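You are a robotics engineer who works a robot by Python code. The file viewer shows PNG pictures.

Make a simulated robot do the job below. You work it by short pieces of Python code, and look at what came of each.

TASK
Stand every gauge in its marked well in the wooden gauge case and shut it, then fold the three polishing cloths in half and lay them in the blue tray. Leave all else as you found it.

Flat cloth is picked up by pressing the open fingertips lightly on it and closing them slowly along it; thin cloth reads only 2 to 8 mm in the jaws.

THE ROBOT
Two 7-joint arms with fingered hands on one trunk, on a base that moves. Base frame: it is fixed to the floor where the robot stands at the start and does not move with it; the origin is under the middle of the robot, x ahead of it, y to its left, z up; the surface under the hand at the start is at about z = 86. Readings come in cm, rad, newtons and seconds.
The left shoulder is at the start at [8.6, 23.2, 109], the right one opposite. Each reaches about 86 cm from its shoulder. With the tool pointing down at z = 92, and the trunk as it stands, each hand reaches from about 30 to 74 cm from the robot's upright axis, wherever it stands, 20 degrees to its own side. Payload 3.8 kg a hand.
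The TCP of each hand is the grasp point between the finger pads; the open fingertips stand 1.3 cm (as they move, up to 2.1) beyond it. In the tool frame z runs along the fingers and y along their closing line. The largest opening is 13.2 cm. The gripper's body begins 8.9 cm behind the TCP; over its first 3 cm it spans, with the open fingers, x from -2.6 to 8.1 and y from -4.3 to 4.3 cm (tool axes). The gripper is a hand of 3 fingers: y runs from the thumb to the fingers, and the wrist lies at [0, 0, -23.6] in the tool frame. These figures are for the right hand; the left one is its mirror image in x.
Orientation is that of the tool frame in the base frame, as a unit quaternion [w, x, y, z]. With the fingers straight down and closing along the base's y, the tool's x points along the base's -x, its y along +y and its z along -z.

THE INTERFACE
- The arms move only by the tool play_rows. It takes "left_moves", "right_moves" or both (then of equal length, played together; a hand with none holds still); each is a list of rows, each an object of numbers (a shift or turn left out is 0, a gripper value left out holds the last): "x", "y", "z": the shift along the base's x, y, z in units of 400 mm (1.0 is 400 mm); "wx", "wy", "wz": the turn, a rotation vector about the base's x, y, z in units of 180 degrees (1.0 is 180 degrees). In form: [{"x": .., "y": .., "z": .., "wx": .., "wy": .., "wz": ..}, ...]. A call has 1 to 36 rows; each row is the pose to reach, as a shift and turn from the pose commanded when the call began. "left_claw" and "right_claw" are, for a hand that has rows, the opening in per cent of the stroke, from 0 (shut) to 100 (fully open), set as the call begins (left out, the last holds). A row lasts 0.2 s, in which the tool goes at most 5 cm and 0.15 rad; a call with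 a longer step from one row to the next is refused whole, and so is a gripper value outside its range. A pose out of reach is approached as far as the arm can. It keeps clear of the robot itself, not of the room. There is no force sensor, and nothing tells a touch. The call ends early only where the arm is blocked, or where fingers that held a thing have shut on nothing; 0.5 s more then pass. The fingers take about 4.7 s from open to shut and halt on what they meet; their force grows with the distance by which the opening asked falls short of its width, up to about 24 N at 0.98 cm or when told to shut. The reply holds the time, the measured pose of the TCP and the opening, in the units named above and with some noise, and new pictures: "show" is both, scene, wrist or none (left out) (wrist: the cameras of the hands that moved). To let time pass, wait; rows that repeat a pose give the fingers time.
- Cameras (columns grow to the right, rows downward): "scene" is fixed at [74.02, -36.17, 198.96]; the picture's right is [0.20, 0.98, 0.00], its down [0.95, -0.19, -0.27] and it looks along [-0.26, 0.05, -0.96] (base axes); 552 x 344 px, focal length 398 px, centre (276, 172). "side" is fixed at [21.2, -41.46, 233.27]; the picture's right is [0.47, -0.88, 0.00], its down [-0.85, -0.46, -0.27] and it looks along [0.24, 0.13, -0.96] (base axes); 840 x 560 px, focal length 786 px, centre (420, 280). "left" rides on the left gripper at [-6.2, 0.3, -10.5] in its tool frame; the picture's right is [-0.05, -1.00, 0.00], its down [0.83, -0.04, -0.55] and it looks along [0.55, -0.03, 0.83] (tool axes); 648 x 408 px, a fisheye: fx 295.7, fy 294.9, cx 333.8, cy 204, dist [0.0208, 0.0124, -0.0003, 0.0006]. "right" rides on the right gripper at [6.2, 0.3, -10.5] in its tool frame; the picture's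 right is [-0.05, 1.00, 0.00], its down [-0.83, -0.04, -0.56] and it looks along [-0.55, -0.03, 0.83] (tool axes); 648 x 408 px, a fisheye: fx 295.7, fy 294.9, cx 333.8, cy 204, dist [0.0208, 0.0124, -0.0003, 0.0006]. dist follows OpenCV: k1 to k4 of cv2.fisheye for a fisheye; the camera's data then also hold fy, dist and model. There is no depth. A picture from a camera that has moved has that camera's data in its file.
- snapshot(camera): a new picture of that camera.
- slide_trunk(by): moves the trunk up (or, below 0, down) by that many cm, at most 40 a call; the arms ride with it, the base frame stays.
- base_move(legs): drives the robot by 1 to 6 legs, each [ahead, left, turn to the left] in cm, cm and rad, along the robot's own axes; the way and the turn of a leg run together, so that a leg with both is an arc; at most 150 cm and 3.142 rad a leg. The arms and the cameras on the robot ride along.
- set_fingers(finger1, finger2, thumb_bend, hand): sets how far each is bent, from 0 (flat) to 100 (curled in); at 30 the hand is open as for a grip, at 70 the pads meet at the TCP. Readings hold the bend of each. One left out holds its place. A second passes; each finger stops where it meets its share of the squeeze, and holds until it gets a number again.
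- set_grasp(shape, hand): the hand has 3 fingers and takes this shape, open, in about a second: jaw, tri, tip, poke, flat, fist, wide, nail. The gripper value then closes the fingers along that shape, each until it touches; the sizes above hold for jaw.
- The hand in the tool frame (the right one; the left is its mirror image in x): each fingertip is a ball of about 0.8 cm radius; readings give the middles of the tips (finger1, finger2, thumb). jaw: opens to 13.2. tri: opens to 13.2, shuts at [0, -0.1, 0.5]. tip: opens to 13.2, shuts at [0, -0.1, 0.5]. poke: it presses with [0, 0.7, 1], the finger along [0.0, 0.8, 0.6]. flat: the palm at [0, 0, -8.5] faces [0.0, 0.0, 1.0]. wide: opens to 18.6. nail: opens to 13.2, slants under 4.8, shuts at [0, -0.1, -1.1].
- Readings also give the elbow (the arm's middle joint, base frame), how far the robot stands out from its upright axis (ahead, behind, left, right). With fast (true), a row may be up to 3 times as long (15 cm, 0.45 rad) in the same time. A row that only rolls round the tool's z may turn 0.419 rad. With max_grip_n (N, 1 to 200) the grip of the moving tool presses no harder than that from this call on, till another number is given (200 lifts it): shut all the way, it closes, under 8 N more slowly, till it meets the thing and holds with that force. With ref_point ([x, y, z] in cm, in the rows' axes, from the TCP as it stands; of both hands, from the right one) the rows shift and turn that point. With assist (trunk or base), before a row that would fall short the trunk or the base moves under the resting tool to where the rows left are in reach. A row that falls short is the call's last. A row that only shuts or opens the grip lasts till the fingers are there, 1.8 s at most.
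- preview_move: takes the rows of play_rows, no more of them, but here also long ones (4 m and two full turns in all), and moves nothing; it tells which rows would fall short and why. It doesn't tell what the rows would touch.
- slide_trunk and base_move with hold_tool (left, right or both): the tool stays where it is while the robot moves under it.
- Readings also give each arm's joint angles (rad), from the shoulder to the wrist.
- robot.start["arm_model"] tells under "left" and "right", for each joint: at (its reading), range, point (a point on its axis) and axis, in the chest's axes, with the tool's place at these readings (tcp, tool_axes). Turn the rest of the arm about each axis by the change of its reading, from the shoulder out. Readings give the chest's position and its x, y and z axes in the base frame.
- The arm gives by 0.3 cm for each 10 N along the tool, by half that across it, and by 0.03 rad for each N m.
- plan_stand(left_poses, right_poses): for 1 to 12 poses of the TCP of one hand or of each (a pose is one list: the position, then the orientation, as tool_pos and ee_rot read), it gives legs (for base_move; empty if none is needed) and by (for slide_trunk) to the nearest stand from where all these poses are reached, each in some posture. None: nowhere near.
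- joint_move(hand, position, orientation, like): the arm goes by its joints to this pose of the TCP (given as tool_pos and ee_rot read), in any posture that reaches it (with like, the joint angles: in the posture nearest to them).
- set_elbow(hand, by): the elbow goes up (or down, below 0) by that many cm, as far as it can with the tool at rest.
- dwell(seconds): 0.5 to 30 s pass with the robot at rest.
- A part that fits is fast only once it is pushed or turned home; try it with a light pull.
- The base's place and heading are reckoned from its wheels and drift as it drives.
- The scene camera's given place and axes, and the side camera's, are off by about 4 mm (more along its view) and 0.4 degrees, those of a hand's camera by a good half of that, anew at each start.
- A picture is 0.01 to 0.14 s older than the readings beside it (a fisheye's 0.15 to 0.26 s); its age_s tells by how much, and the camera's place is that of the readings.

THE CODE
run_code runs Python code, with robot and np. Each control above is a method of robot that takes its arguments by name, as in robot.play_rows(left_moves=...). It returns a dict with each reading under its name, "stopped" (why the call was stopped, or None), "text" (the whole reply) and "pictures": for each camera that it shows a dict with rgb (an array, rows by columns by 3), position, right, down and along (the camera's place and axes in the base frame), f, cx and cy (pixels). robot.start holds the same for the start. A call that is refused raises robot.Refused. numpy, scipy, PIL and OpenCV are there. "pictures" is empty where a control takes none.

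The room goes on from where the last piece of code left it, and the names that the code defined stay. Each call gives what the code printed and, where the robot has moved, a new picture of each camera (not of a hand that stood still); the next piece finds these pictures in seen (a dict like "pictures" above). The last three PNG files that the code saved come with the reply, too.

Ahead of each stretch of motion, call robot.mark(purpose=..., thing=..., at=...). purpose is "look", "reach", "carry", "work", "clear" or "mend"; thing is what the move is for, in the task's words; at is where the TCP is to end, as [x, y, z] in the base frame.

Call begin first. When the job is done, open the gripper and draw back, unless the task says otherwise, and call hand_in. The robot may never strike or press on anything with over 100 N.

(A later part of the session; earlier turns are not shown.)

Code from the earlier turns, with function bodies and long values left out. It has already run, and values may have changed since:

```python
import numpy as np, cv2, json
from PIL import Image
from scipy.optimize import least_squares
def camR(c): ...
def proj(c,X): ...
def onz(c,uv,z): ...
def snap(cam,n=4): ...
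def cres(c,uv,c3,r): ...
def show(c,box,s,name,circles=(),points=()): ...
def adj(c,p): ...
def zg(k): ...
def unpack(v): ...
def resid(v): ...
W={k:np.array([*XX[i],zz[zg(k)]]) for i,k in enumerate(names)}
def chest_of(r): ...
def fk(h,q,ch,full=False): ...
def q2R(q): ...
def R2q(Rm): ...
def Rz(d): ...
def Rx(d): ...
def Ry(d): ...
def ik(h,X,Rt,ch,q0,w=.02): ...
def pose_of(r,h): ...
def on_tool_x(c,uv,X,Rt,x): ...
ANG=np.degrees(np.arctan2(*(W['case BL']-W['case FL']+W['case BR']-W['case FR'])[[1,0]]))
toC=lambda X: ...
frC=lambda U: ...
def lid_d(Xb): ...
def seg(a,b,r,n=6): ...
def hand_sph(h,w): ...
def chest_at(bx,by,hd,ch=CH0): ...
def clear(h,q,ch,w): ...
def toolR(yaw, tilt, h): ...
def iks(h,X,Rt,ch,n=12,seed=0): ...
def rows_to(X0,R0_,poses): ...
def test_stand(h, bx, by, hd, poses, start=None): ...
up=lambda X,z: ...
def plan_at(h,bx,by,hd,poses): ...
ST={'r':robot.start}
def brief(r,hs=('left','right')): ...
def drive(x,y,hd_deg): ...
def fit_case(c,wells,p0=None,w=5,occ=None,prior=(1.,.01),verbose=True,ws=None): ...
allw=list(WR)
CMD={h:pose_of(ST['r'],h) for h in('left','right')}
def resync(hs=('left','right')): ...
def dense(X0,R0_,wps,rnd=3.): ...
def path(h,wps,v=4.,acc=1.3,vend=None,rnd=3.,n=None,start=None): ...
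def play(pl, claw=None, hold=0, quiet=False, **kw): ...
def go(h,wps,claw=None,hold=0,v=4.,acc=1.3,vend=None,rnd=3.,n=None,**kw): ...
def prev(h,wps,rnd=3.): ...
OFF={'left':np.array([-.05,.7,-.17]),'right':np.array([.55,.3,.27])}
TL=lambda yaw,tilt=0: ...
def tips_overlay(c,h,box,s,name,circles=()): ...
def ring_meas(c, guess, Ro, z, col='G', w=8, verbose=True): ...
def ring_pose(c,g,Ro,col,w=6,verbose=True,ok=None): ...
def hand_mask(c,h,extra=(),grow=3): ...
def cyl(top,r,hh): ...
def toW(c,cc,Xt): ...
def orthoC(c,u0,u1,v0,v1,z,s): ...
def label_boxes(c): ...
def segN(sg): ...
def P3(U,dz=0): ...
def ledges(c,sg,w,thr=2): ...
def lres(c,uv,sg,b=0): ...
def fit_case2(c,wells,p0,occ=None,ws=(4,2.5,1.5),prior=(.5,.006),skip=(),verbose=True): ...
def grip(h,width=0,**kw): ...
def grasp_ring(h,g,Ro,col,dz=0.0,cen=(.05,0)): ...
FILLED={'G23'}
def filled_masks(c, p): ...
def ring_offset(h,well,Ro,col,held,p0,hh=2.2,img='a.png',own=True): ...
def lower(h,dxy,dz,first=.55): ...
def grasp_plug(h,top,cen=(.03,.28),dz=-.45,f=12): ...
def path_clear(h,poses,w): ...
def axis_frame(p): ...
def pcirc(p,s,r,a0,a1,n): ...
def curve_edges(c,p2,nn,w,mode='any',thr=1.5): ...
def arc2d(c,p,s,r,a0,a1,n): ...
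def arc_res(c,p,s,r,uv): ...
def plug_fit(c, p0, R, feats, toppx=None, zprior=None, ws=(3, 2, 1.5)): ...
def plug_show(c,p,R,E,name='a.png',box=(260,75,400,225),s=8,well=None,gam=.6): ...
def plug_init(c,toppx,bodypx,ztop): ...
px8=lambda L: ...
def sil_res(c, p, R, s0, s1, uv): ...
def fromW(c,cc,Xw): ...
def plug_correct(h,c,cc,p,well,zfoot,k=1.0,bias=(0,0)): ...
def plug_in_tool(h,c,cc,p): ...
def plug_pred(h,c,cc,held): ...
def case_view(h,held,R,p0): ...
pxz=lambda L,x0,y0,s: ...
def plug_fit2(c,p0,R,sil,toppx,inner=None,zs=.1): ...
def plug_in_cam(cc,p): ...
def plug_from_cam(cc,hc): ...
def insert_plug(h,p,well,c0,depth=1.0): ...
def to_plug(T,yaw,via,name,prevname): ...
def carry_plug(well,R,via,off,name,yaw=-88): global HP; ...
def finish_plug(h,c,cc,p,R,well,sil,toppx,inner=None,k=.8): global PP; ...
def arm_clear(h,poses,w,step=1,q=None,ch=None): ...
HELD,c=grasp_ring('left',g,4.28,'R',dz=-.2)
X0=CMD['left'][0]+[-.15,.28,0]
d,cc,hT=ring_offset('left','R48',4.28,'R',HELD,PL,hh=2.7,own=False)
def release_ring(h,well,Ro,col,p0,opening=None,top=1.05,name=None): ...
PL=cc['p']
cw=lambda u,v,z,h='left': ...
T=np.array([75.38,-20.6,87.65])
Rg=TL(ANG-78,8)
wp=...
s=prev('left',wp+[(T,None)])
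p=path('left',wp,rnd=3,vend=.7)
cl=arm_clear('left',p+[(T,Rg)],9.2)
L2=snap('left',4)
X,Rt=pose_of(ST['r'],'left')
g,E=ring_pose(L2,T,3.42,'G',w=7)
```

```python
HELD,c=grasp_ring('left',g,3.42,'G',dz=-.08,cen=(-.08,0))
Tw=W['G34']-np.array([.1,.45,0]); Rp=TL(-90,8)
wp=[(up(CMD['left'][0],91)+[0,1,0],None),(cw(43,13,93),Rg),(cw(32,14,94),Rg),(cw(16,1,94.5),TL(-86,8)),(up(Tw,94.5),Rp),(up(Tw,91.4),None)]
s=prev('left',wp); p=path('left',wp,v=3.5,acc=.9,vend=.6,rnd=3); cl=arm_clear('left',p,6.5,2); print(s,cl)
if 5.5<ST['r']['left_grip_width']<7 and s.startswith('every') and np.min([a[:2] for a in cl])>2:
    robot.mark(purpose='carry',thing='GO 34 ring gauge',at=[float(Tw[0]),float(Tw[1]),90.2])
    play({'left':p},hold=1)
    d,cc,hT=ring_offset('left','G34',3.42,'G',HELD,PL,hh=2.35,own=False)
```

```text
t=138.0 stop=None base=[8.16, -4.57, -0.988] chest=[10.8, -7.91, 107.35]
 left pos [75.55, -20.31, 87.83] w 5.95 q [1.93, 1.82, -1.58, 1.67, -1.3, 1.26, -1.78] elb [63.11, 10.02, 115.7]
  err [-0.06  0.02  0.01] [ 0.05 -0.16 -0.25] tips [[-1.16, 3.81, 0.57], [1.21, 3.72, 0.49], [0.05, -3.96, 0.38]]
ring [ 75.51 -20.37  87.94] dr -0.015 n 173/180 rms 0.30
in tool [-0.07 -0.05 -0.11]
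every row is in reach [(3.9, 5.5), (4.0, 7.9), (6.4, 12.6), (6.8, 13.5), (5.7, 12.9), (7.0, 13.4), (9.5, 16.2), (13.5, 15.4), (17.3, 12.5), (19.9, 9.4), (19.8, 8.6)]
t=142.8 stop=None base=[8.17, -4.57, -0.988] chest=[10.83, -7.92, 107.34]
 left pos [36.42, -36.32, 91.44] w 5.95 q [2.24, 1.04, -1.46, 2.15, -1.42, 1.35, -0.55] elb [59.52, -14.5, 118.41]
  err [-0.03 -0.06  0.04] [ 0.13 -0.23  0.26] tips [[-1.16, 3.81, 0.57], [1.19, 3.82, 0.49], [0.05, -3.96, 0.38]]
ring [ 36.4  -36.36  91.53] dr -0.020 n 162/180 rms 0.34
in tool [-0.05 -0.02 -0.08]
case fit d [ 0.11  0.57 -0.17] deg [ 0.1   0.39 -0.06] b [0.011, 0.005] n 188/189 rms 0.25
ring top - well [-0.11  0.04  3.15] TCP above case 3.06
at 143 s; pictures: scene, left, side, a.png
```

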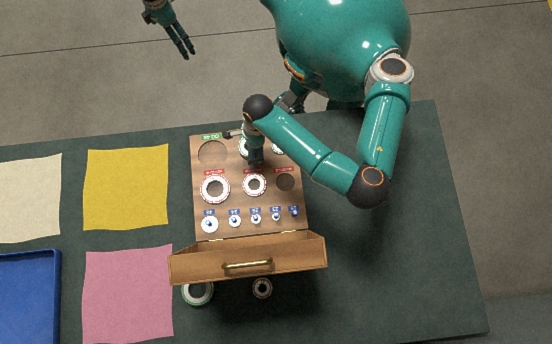

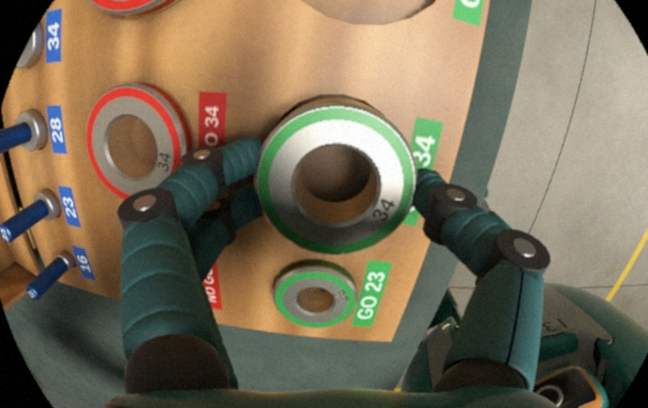

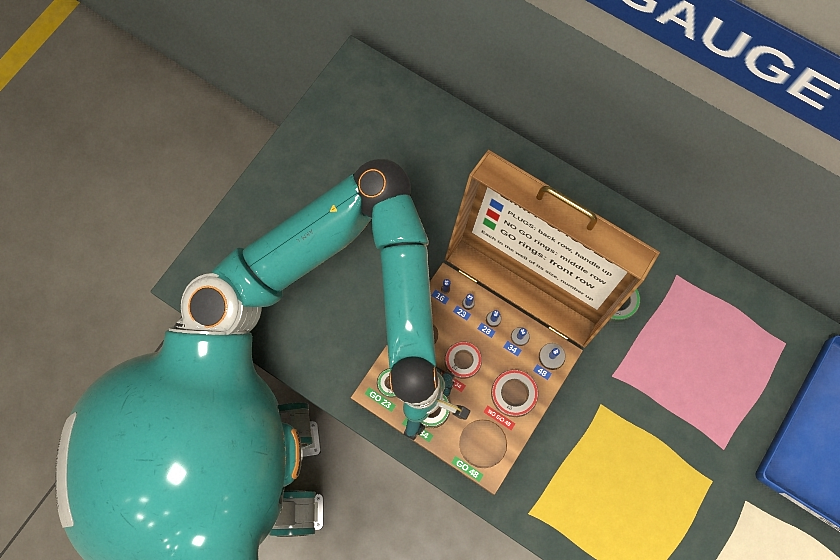

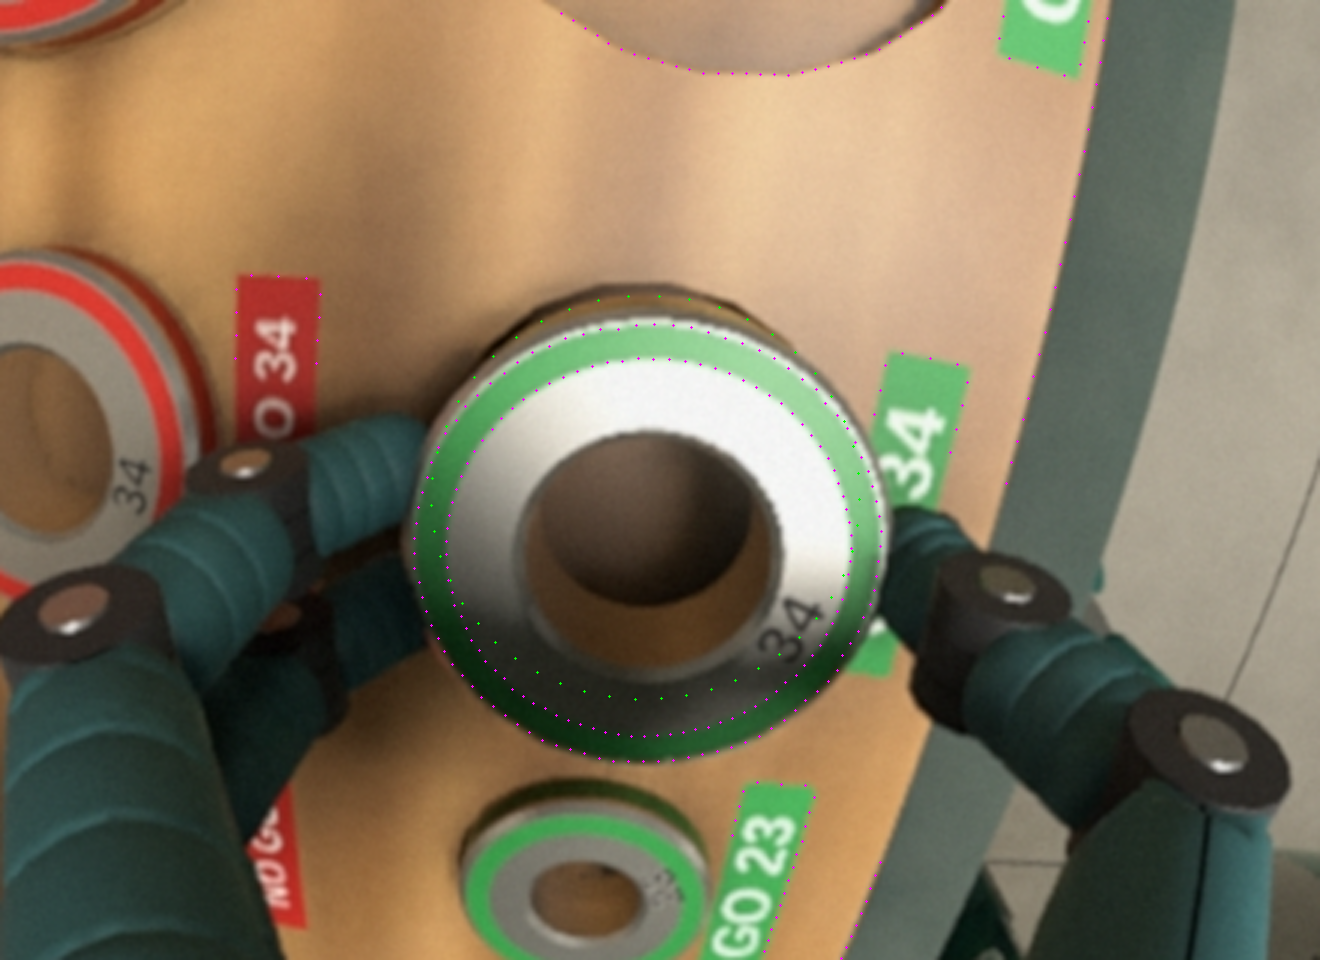

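```python
PL=cc['p']
X0=CMD['left'][0]+[.10,.02,0]
go('left',[(X0-[0,0,.4],None),(X0-[0,0,1.15],None)],v=.4,acc=.4,rnd=.15)
d,cc,hT=ring_offset('left','G34',3.42,'G',HELD,PL,hh=2.35,own=False)
if np.hypot(d[0],d[1]-.06)<.12 and d[2]<2.2: release_ring('left','G34',3.42,'G',cc['p'],top=1.1,name='GO 34 ring gauge')
```

```text
t=144.1 stop=None base=[8.17, -4.57, -0.988] chest=[10.83, -7.93, 107.34]
 left pos [36.52, -36.26, 90.38] w 5.95 q [2.22, 1.03, -1.47, 2.16, -1.44, 1.34, -0.55] elb [59.59, -14.7, 117.8]
  err [-0.03 -0.02  0.13] [ 0.22 -0.32  0.1 ] tips [[-1.16, 3.81, 0.57], [1.19, 3.82, 0.49], [0.05, -3.96, 0.38]]
ring [ 36.51 -36.33  90.44] dr -0.020 n 168/180 rms 0.33
in tool [-0.07 -0.01 -0.05]
case fit d [ 0.09  0.55 -0.23] deg [ 0.05  0.41 -0.06] b [0.018, 0.004] n 174/174 rms 0.25
ring top - well [-0.01  0.04  2.  ] TCP above case 1.94
case fit d [ 0.08  0.55 -0.23] deg [ 0.05  0.39 -0.07] b [0.021, 0.004] n 178/179 rms 0.27
ring [ 36.48 -35.73  89.33] dr -0.019 n 176/180 rms 0.26
seated? [-0.07  0.08  1.11] 7.39
at 146 s; pictures: scene, left, side, a.png
```

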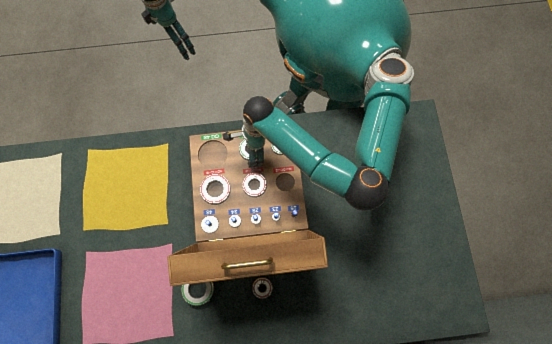

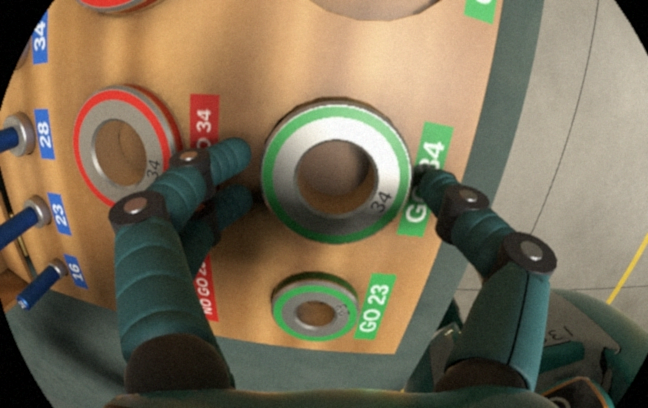

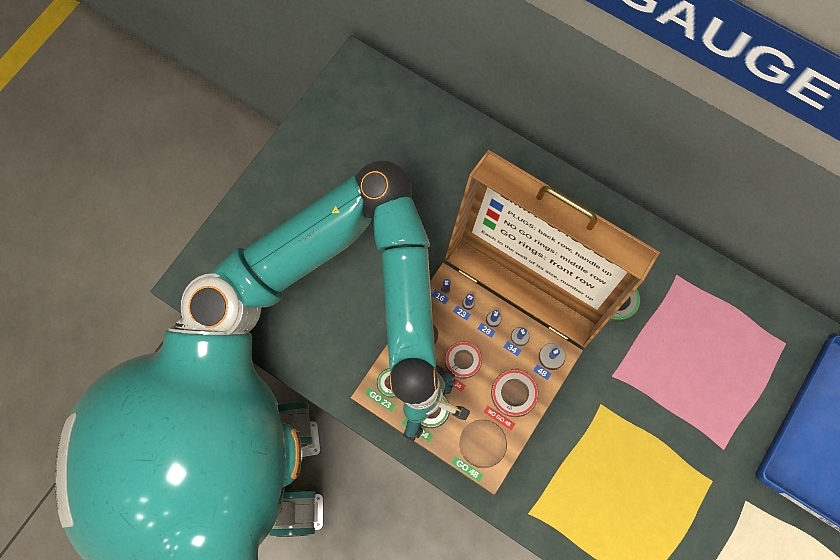

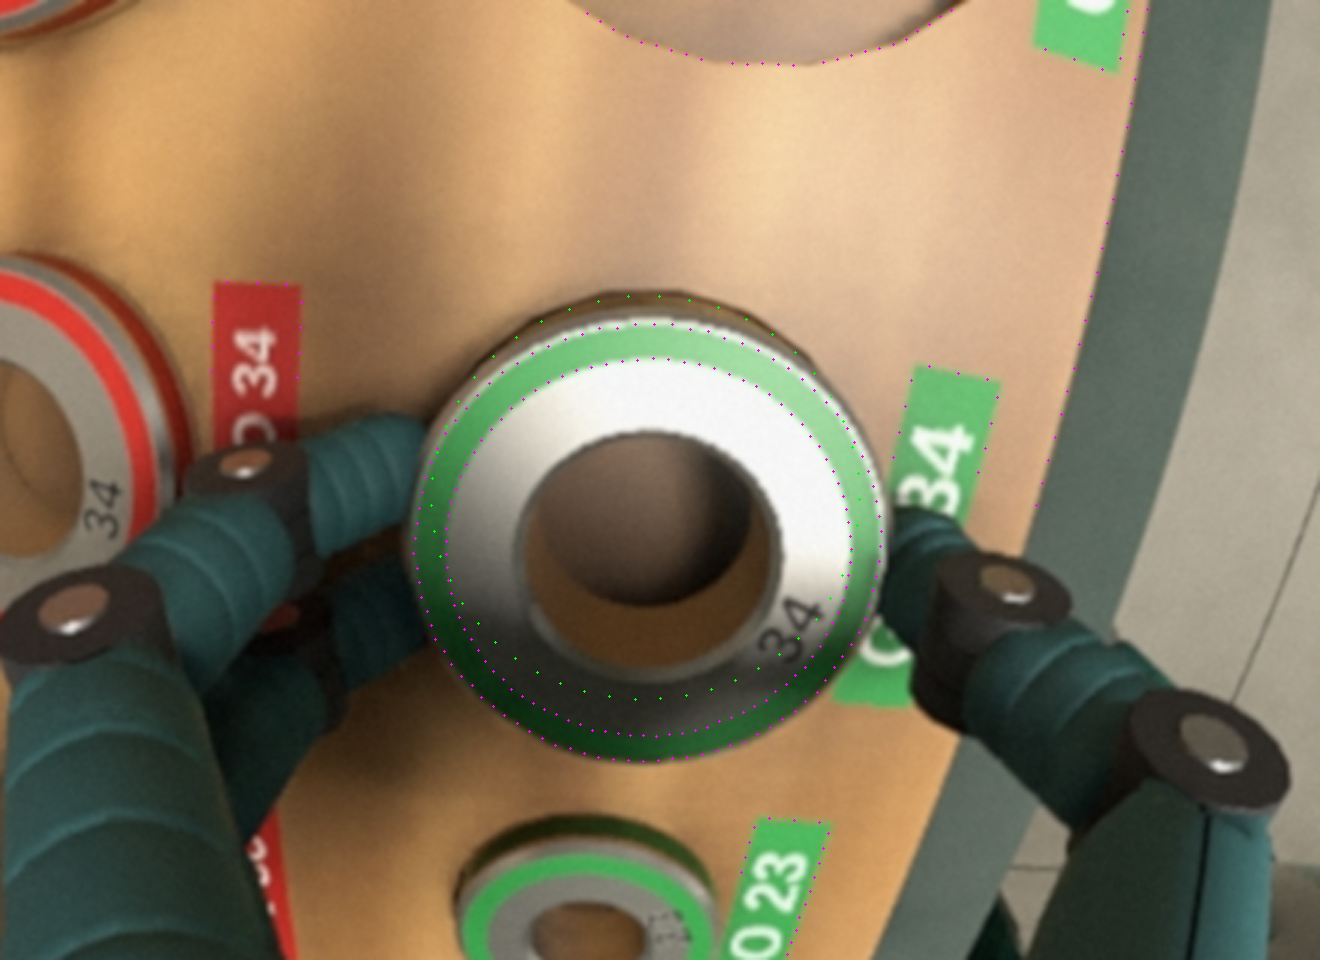

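```python
OFF['left']=np.array([0,.38,-.1])
Rg=TL(ANG-90-24,33); zt=Rg[:,2]
Tb=W['rR23']-OFF['left']; Tb[2]=87.1; TG=Tb-.95*zt; print(TG,toC(TG+OFF['left']))
wpA=[(up(CMD['left'][0],96.5),None),(cw(17,2,96.5),TL(-92,14)),(cw(33,15,95),TL(-105,25)),(cw(47.5,11,93),Rg),(cw(48,0,92),Rg)]
wpB=[(cw(47.5,-8,91.5),Rg),(TG+[.6,1.5,3.0],Rg)]
s=prev('left',wpA+wpB+[(TG,None)]); print(s)
p=path('left',wpA+wpB,rnd=3,vend=.7); print(arm_clear('left',p+[(TG,Rg)],7.2)); print(ST['qpred'],toC(fk('left',ST['qpred'],chest_of(ST['r']),True)[2][3]))
```

```text
[ 75.75 -39.96  87.9 ] [ 45.76 -13.95  87.8 ]
every row is in reach
[(19.5, 8.8), (19.9, 9.4), (19.8, 10.6), (17.7, 13.2), (15.5, 15.1), (13.3, 16.8), (11.1, 17.7), (8.8, 16.7), (6.9, 15.7), (6.6, 15.8), (8.0, 17.0), (10.2, 19.2), (11.4, 20.9), (10.7, 20.4), (10.3, 20.2), (10.8, 20.8), (10.0, 19.8), (7.4, 16.5), (5.5, 13.5), (4.6, 10.7), (4.4, 8.3), (4.1, 6.3), (3.6, 4.9), (3.3, 4.0), (3.2, 3.6), (3.2, 2.7)]
[ 1.63  1.3  -1.07  1.   -1.06  1.28 -2.65] [ 32.09  20.58 107.58]
at 146 s; pictures: scene, side
```

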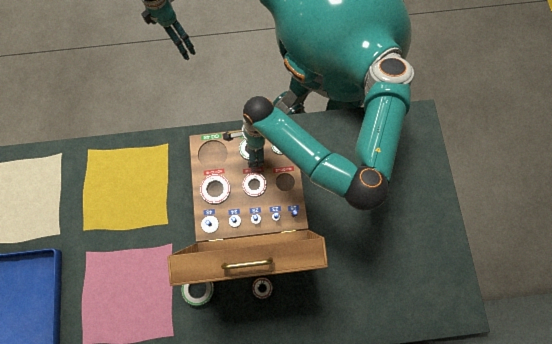

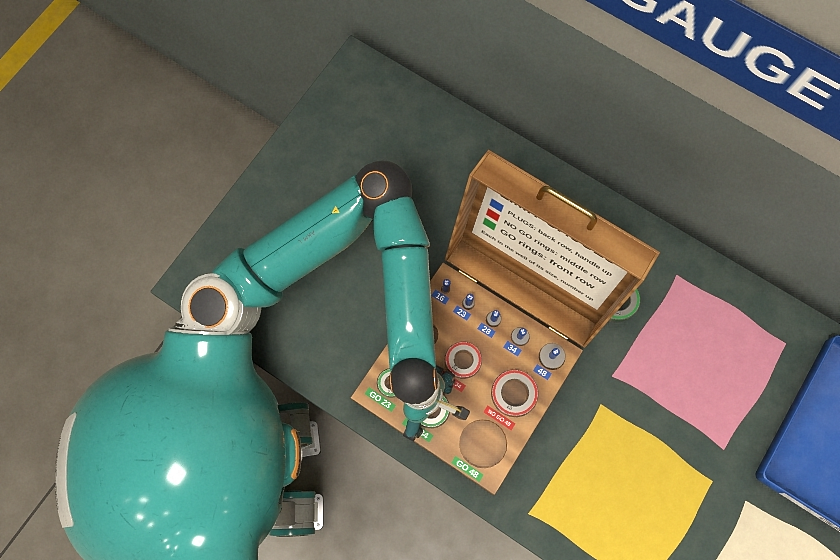

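```python
robot.mark(purpose='reach',thing='NO GO 23 ring gauge',at=[float(a) for a in TG])
go('left',wpA+[(cw(47,-9,91.3),Rg)],claw=7.2,rnd=3,vend=.7,hold=1)
print('now',arm_clear('left',[CMD['left']],7.2),'ahead',arm_clear('left',[(TG+[.3,1,2],Rg),(TG,Rg)],7.2),ST['qpred'])
L2=snap('left',6); X,Rt=pose_of(ST['r'],'left')
b=dict(L2); b['rgb']=np.clip(255*(L2['rgb']/255.)**.6,0,255).astype(np.uint8)
g,E=ring_pose(b,up(Tb,87.75),2.66,'R',w=7)
show(b,(180,0,480,240),4.5,'a.png',points=E,circles=[(g-[0,0,.2],2.66)]);
```

```text
t=150.6 stop=None base=[8.17, -4.57, -0.988] chest=[10.8, -7.95, 107.24]
 left pos [77.33, -35.12, 91.48] w 7.14 q [2.14, 1.46, -1.93, 1.07, -0.56, 1.16, -2.87] elb [64.29, -1.4, 115.9]
  err [-0.06  0.01  0.08] [-0.03 -0.11 -0.09] tips [[-1.27, 4.44, 0.5], [1.27, 4.38, 0.48], [-0.07, -4.54, 0.38]]
now [(3.8, 5.6)] ahead [(3.1, 2.6), (3.2, 2.0)] [ 2.07  1.33 -1.92  1.   -0.53  1.08 -2.86]
ring [ 75.05 -40.79  87.4 ] dr 0.019 n 179/180 rms 0.26
at 151 s; pictures: scene, left, side, a.png
```

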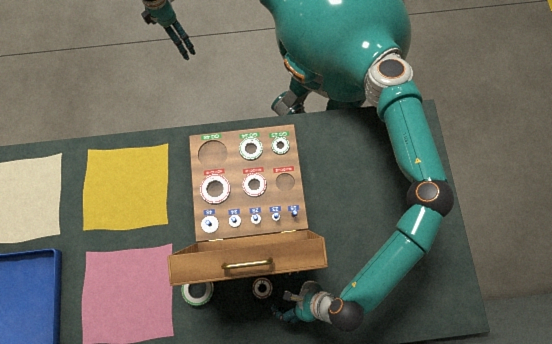

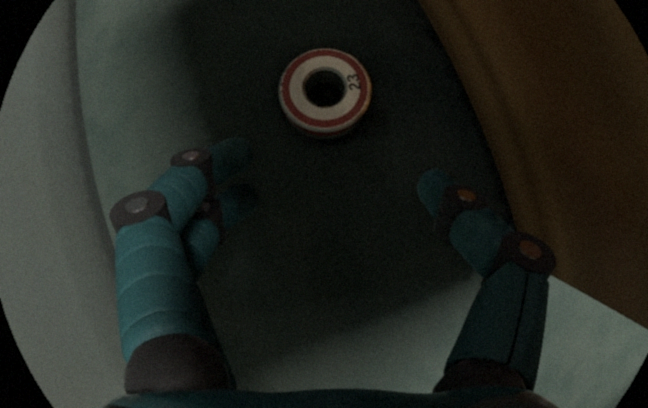

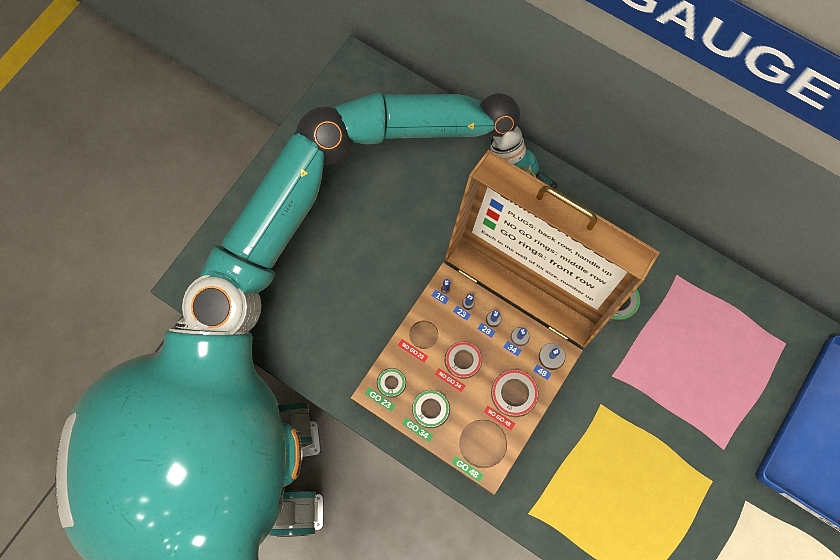

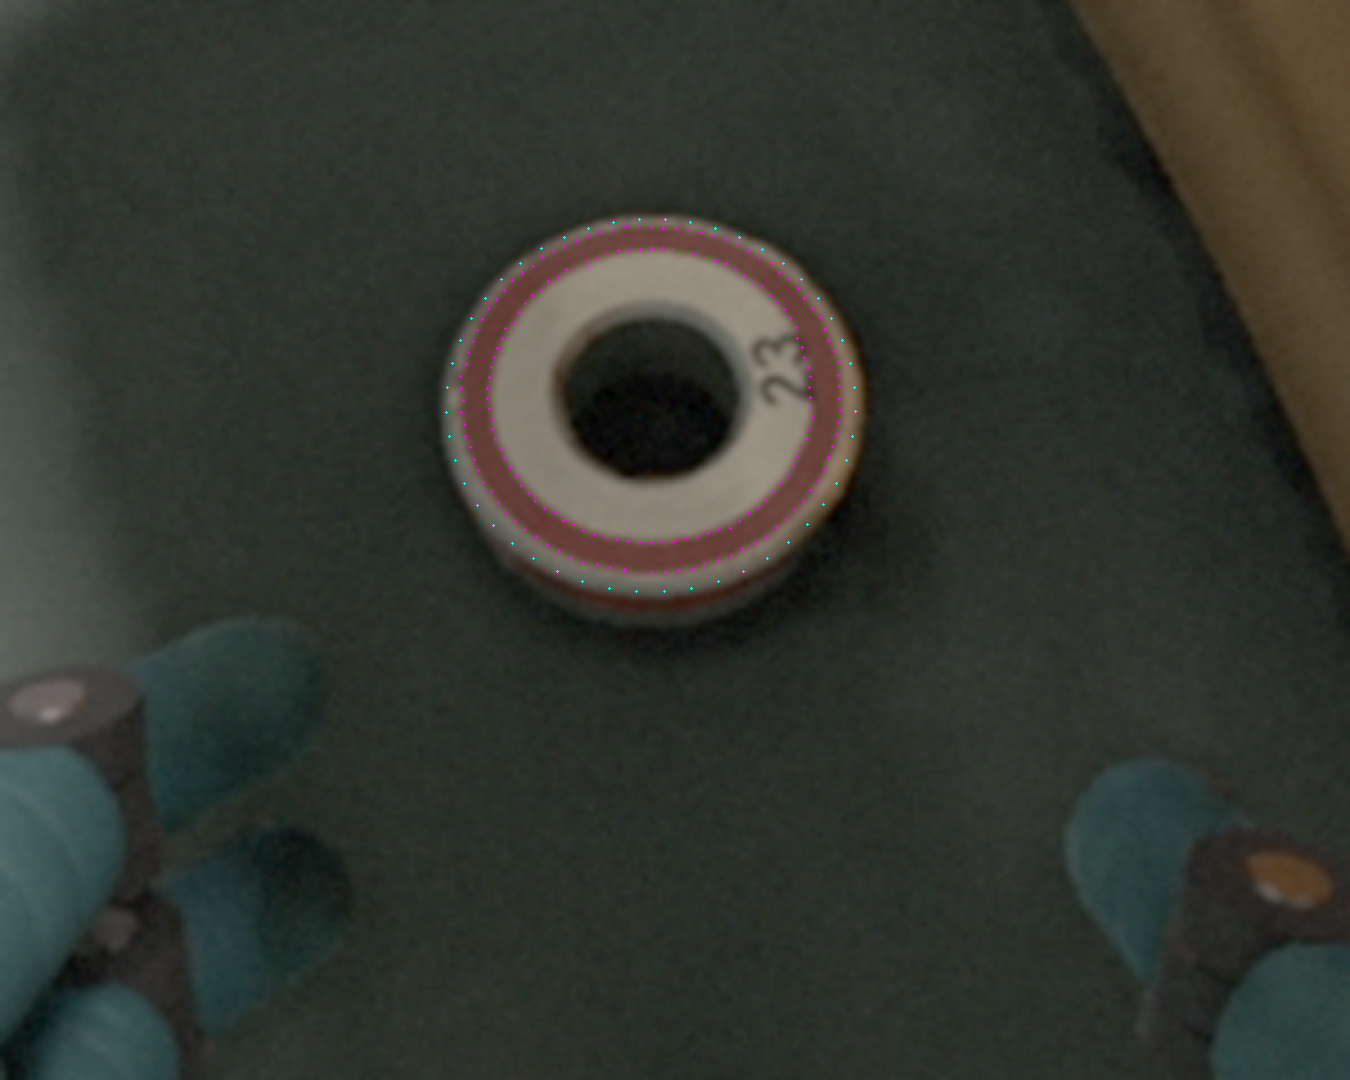

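```python
gc=onz(L2,proj(L2,g)[0],87.7); print(gc)
Tb=up(gc,87.1); TG=Tb-.95*Rg[:,2]
wp=[(TG+[.3,.8,2.2],Rg),(TG+[0,0,.3],Rg)]
s=prev('left',wp+[(TG,None)]); cl=arm_clear('left',[(TG,Rg)],7.2); print(s,cl); assert s.startswith('every') and cl[0][1]>1.2
go('left',wp,v=1.8,acc=.8,vend=.5,rnd=1.5,hold=1)
print('now',arm_clear('left',[CMD['left']],7.2))
L3=snap('left',6); X,Rt=pose_of(ST['r'],'left')
b=dict(L3); b['rgb']=np.clip(255*(L3['rgb']/255.)**.6,0,255).astype(np.uint8)
g,E=ring_pose(b,gc,2.66,'R',w=7); print(Rt.T@(g-X))
tips_overlay(b,'left',(200,80,480,290),4.5,'a.png',[(g-[0,0,.2],2.66)])
```

```text
[ 75.11 -40.68  87.7 ]
every row is in reach [(2.9, 1.7)]
t=152.2 stop=None base=[8.17, -4.57, -0.988] chest=[10.81, -7.94, 107.24]
 left pos [75.33, -40.21, 88.22] w 7.14 q [2.07, 1.33, -1.9, 1.02, -0.55, 1.08, -2.83] elb [64.1, -5.4, 114.19]
  err [-0.03  0.01  0.02] [-0.21 -0.08 -0.17] tips [[-1.27, 4.44, 0.5], [1.27, 4.38, 0.48], [-0.07, -4.54, 0.38]]
now [(2.8, 1.7)]
ring [ 75.18 -40.47  87.35] dr 0.009 n 174/179 rms 0.27
[ 0.23 -0.01  0.89]
at 152 s; pictures: scene, left, side, a.png
```

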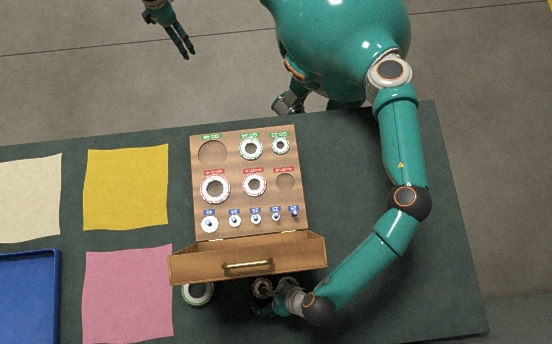

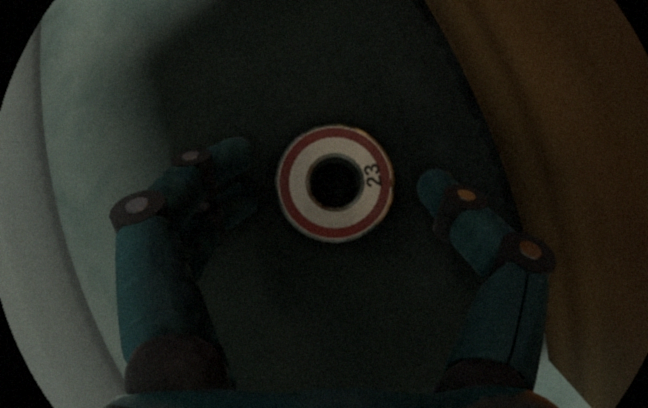

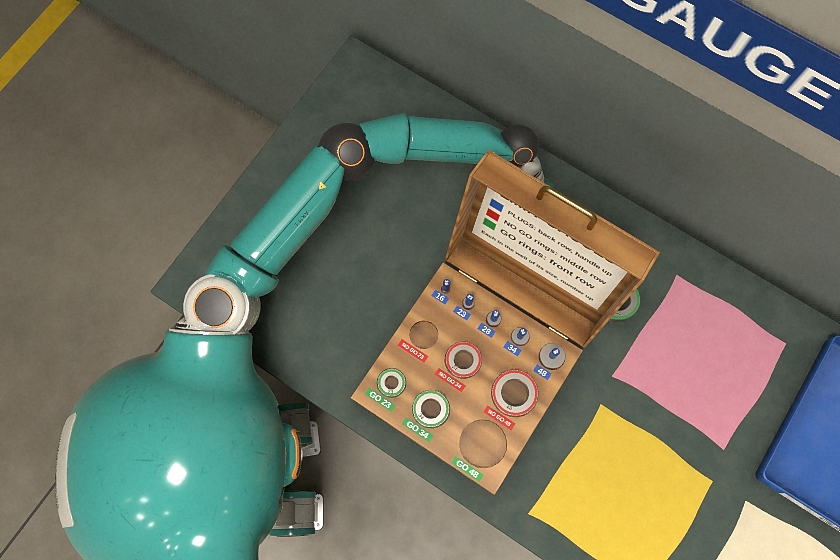

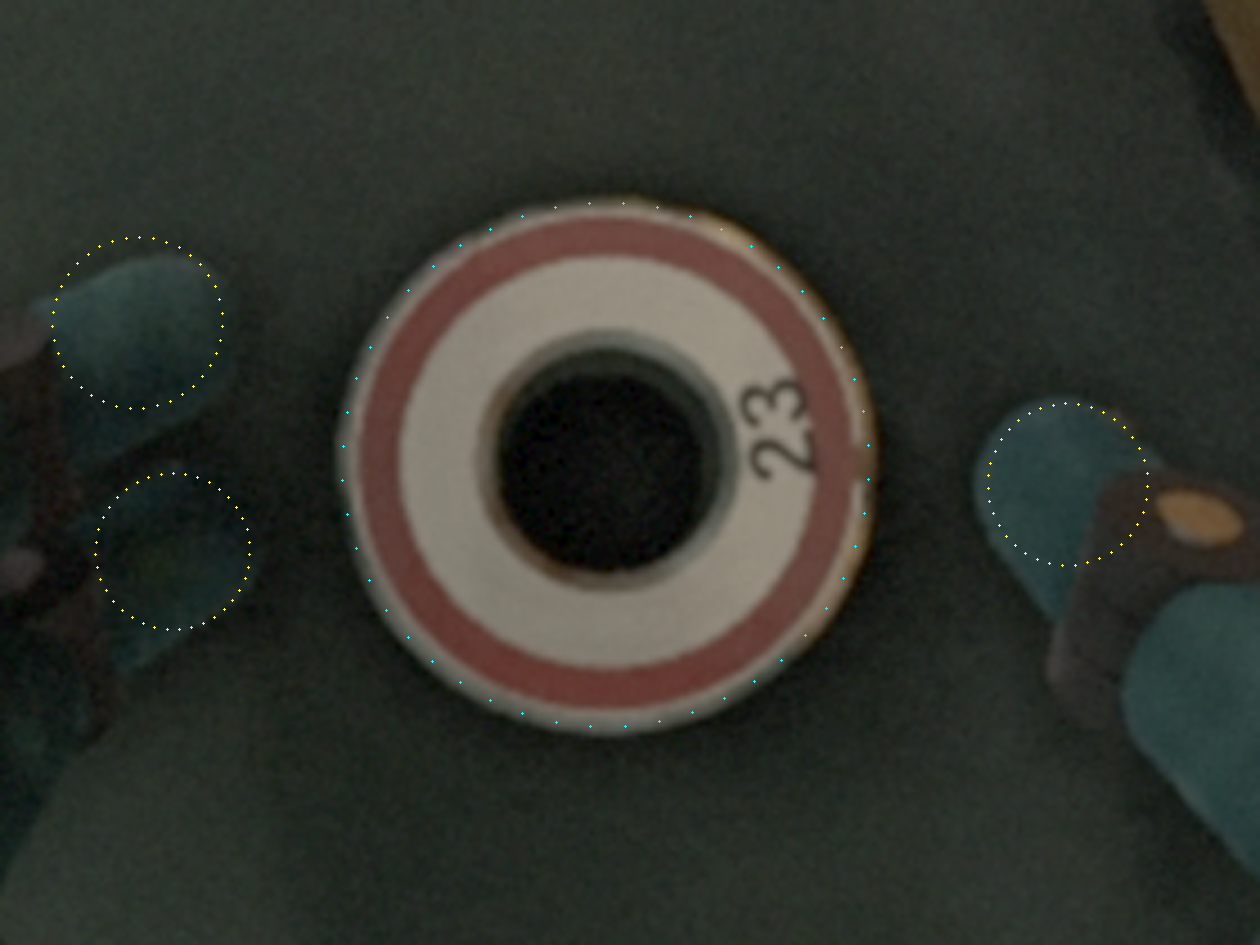

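```python
go('left',[(up(CMD['left'][0],87.6),None)],v=.35,acc=.4,claw=6.4)
```

```text
t=153.0 stop=None base=[8.17, -4.57, -0.988] chest=[10.79, -7.93, 107.24]
 left pos [75.37, -40.19, 87.81] w 6.32 q [2.06, 1.33, -1.9, 1.03, -0.56, 1.07, -2.84] elb [64.19, -5.29, 114.0]
  err [0.01 0.03 0.21] [-0.25 -0.23 -0.13] tips [[-1.22, 3.82, 0.44], [1.21, 4.03, 0.53], [-0.04, -4.02, 0.41]]
at 153 s; pictures: scene, left, side
```

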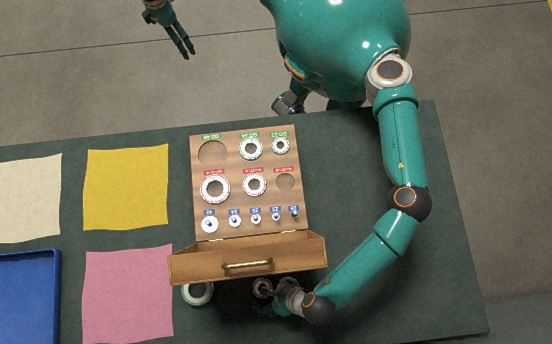

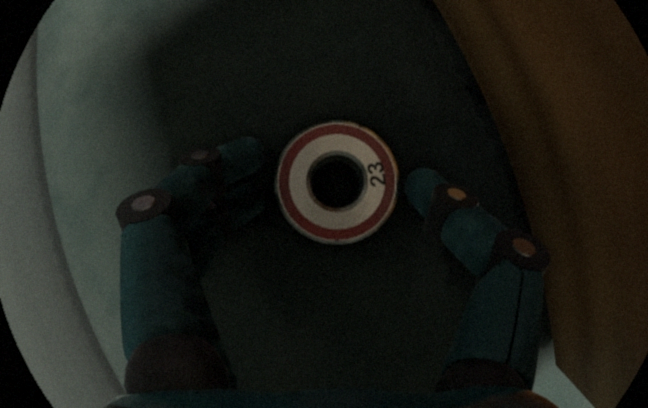

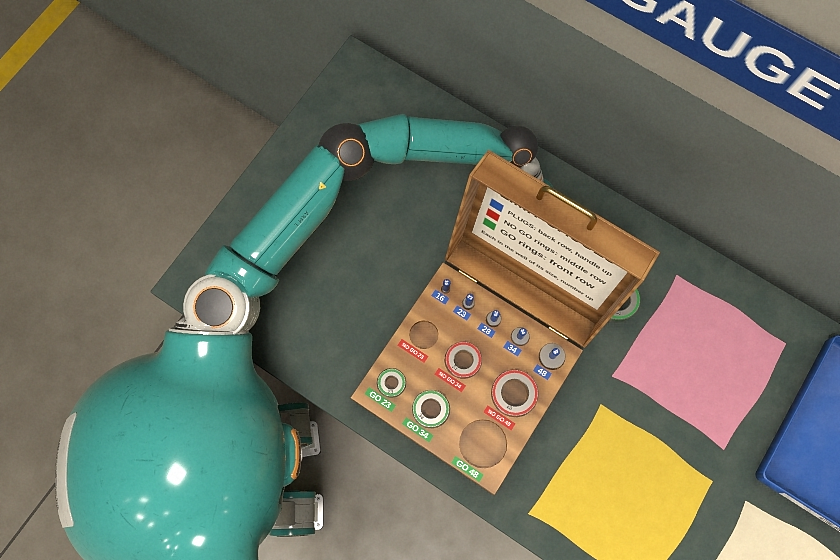

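```python
go('left',[(up(CMD['left'][0],87.93),None)],claw=0,n=1,hold=6)
gam=lambda c,k=.6:dict(c,rgb=np.clip(255*(c['rgb']/255.)**k,0,255).astype(np.uint8))
L4=snap('left',6)
robot.mark(purpose='carry',thing='NO GO 23 ring gauge',at=[48.1,-28.4,90.7])
if 4<ST['r']['left_grip_width']<5.4:
    go('left',[(CMD['left'][0]+[.8,1.6,1.6],None)],v=1,acc=.6,hold=1)
L5=snap('left',6)
a=show(gam(L4),(230,100,450,270),3.2,None); b=show(gam(L5),(230,100,450,270),3.2,None); Image.fromarray(np.hstack([a,b])).save('a.png')
```

```text
t=154.6 stop=None base=[8.16, -4.57, -0.988] chest=[10.79, -7.93, 107.24]
 left pos [75.29, -40.13, 87.95] w 4.58 q [2.06, 1.33, -1.89, 1.02, -0.56, 1.07, -2.84] elb [64.2, -5.29, 114.09]
  err [-0.07  0.09  0.02] [-0.21 -0.08 -0.17] tips [[-1.22, 3.17, 0.55], [1.16, 3.0, 0.51], [-0.02, -3.09, 0.43]]
t=155.7 stop=None base=[8.17, -4.57, -0.988] chest=[10.83, -7.93, 107.26]
 left pos [76.17, -38.63, 89.51] w 4.42 q [2.1, 1.37, -1.93, 1.03, -0.54, 1.11, -2.85] elb [64.2, -4.2, 115.01]
  err [ 0.01 -0.01 -0.02] [-0.13 -0.16 -0.06] tips [[-1.21, 2.62, 0.51], [1.24, 3.16, 0.53], [-0.01, -3.0, 0.35]]
at 156 s; pictures: scene, left, side, a.png
```

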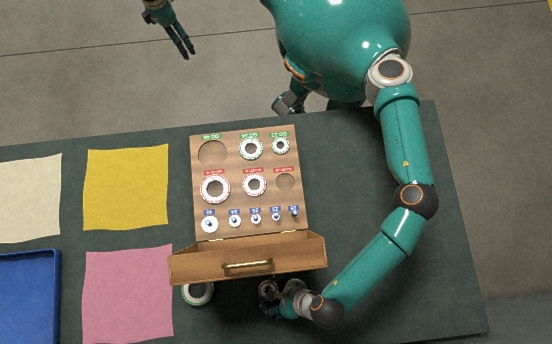

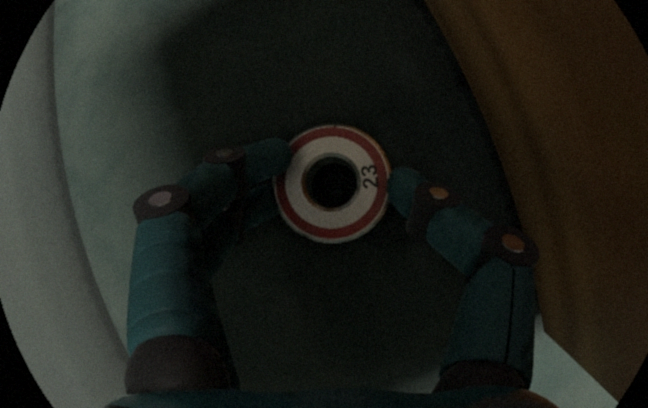

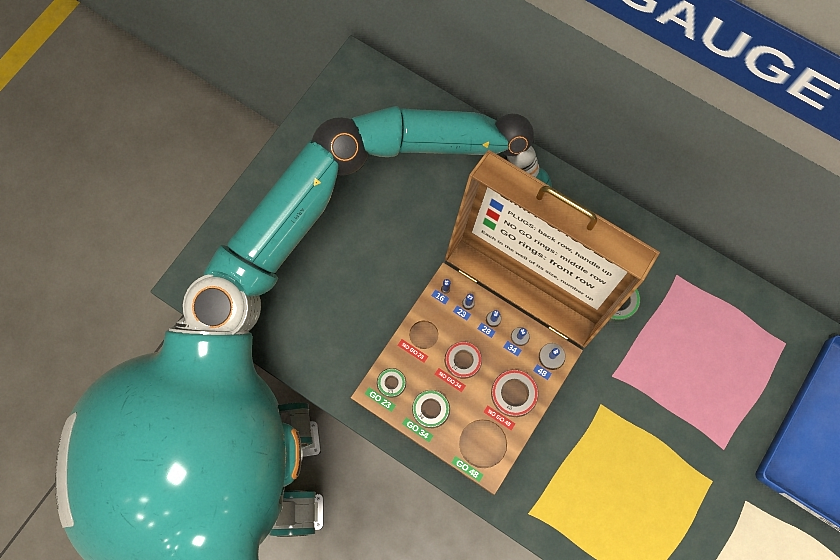

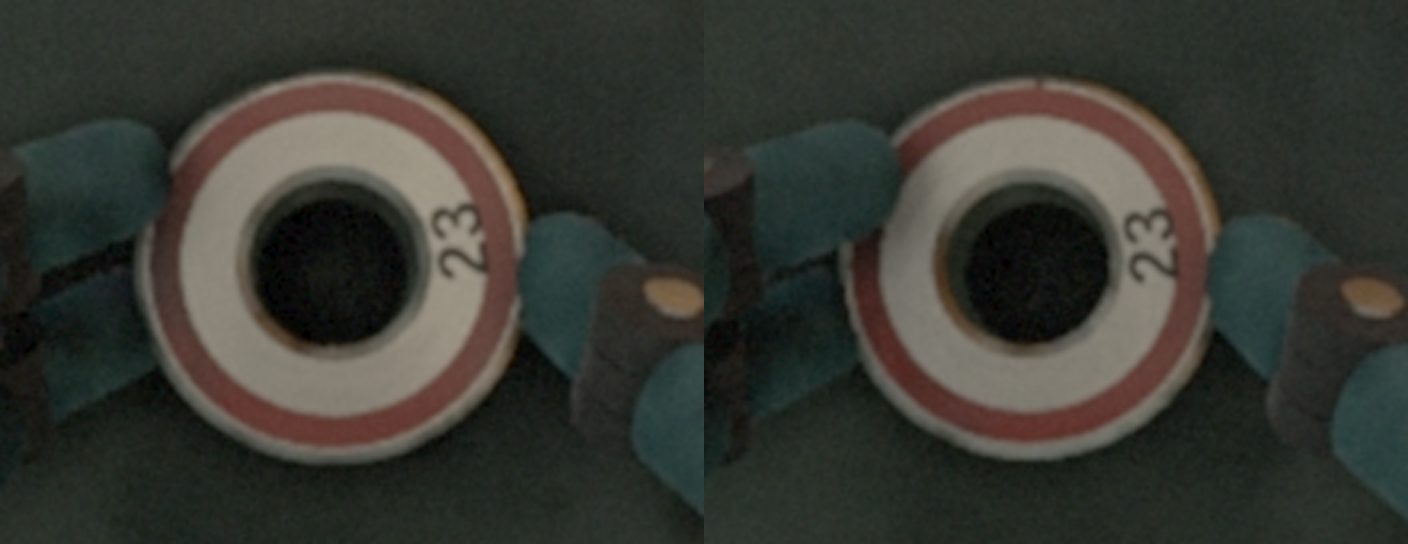

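```python
wp=[(cw(47.5,-4,89.3),Rg),(cw(46.5,9,89.3),Rg),(cw(38,13,89.3),TL(-108,33))]
s=prev('left',wp); p=path('left',wp,v=2.5,acc=.6,rnd=3); cl=arm_clear('left',p,4.5); print(s,np.min(cl,0)); assert s.startswith('every')
play({'left':p},hold=1)
L6=snap('left',4)
a=show(gam(L5),(230,100,450,270),3.2,None); b=show(L6,(230,100,450,270),3.2,None); Image.fromarray(np.hstack([a,b])).save('a.png')
```

```text
every row is in reach [3.7 3.4]
t=159.4 stop=None base=[8.17, -4.57, -0.988] chest=[10.83, -7.94, 107.25]
 left pos [70.29, -12.41, 89.46] w 4.42 q [1.77, 2.25, -1.64, 1.89, -0.74, 0.96, -2.75] elb [55.83, 21.61, 118.02]
  err [0.01 0.03 0.06] [ 0.24  0.06 -0.02] tips [[-1.21, 2.62, 0.51], [1.24, 3.16, 0.53], [-0.01, -3.0, 0.35]]
at 159 s; pictures: scene, left, side, a.png
```

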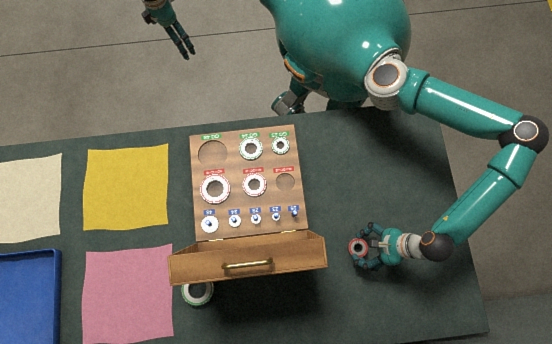

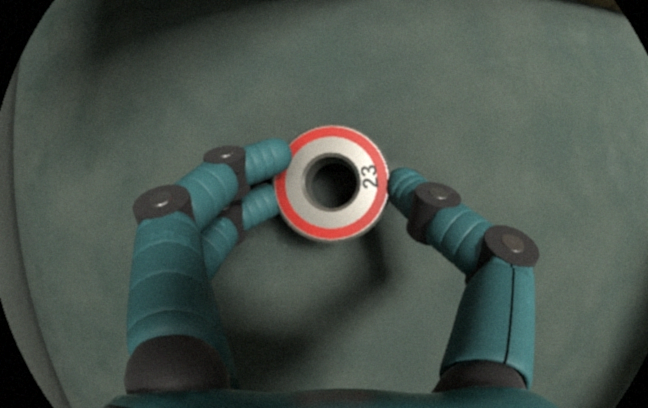

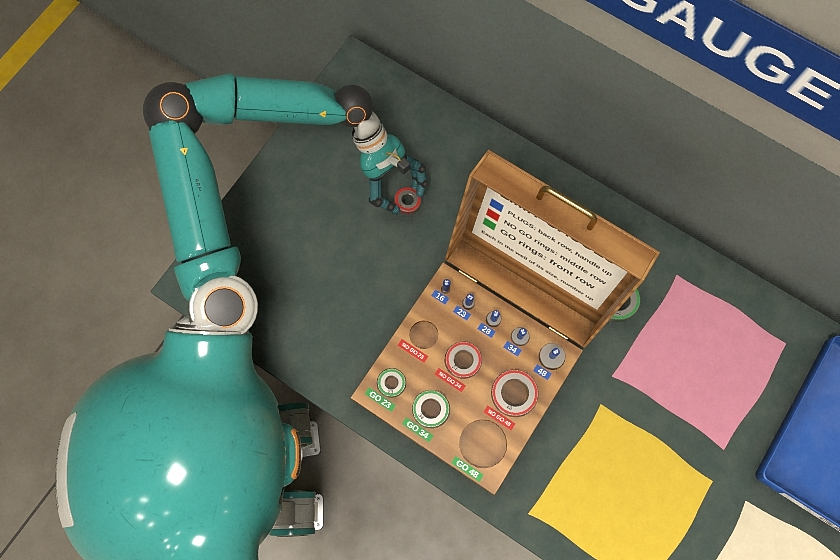

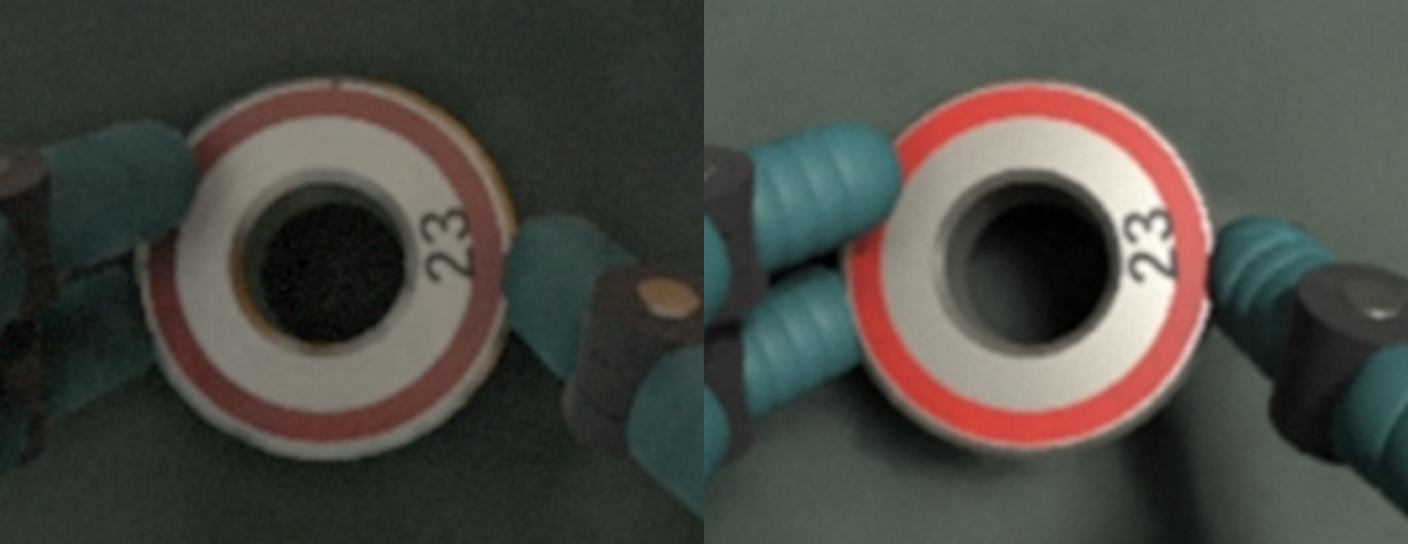

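```python
def ring_fit5(c,p0,Ro,Rb,H,col,ws=(4,2.5,1.5),ok=None,bore=None):
    # p: centre of the top face and tilt
    m=(-1,1,0) if col=='G' else (1,-1,0); mn=tuple(-a for a in m); p=np.array(p0,float)
    for w in ws:
        a=curve_edges(c,*arc2d(c,p,0,Ro-.6,0,356,90),w,m); b=curve_edges(c,*arc2d(c,p,0,Ro-.2,0,356,90),w,mn)
        if ok is not None: a=a[ok(a)]; b=b[ok(b)]
        def f(v):
            r=[arc_res(c,v,0,Ro-.6+v[5],a),arc_res(c,v,0,Ro-.2-v[5],b),[v[5]*10]]
            if bore is not None: r.append(3*arc_res(c,v,-(H-.15),Rb,bore))
            return np.concatenate(r)
        s=least_squares(f,np.r_[p[:5],0],loss='cauchy',f_scale=max(.5,w/3),x_scale=[1,1,1,.3,.3,.3]); p=s.x[:5]
    print('ring',p[:3],'tilt',np.degrees(p[3:]),'rms %.2f'%np.sqrt(np.mean(np.clip(s.fun,-1,1)**2)),np.round(s.fun[-len(bore):]/3,1) if bore is not None else '')
    return p,[a,b]
X,Rt=pose_of(ST['r'],'left'); g,E=ring_pose(L6,X+Rt@np.array([0.1,.1,.5]),2.66,'R',w=6)
p1,E=ring_fit5(L6,np.r_[g,0,0],2.66,1.15,2.2,'R')
g5=gam(L5); gg,_=ring_pose(g5,L5['position']+camR(L5).T@(camR(L6)@(g-L6['position'])),2.66,'R',w=3)
bore=pxz([(262,275),(270,240),(295,213),(333,203),(368,212),(275,315)],230,100,3.2)
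p2,E=ring_fit5(g5,np.r_[gg,0,0],2.66,1.15,2.2,'R',bore=bore)
def in_cam(c,p): o,Rm=axis_frame(p); return camR(c)@(o-c['position']),camR(c)@Rm[:,2]
def from_cam(c,hc): ax=camR(c).T@hc[1]; a=np.arcsin(np.hypot(ax[0],ax[1]))/max(np.hypot(ax[0],ax[1]),1e-9); return np.r_[c['position']+camR(c).T@hc[0],-ax[1]*a,ax[0]*a]
print(in_cam(L6,p1),in_cam(L5,p2))
im=show(g5,(265,115,400,250),8,None,points=[bore])
for hh,r in((0,2.06),(-.2,2.66),(-.15,1.15),(-2.05,1.15),(-2,2.66)):
    for q in (proj(g5,pcirc(p2,hh,r,0,360,60))-[265,115]+.5)*8-.5: cv2.circle(im,(int(q[0]),int(q[1])),1,(255,255,0),-1)
Image.fromarray(im).save('a.png')
```

```text
ring [ 70.37 -12.74  88.74] dr -0.023 n 166/167 rms 0.24
ring [ 70.4  -12.76  88.75] tilt [3.63 4.47] rms 0.40 
ring [ 76.16 -38.95  88.77] dr 0.011 n 159/169 rms 0.31
ring [ 76.19 -38.97  88.79] tilt [3.83 5.01] rms 0.33 [-0.   0.1 -0.  -0.6 -0.8 -0. ]
(array([-0.16, -0.99, 12.88]), array([-0.06, -0.02, -1.  ])) (array([-0.16, -0.98, 12.9 ]), array([-0.08, -0.01, -1.  ]))
at 159 s; pictures: a.png
```

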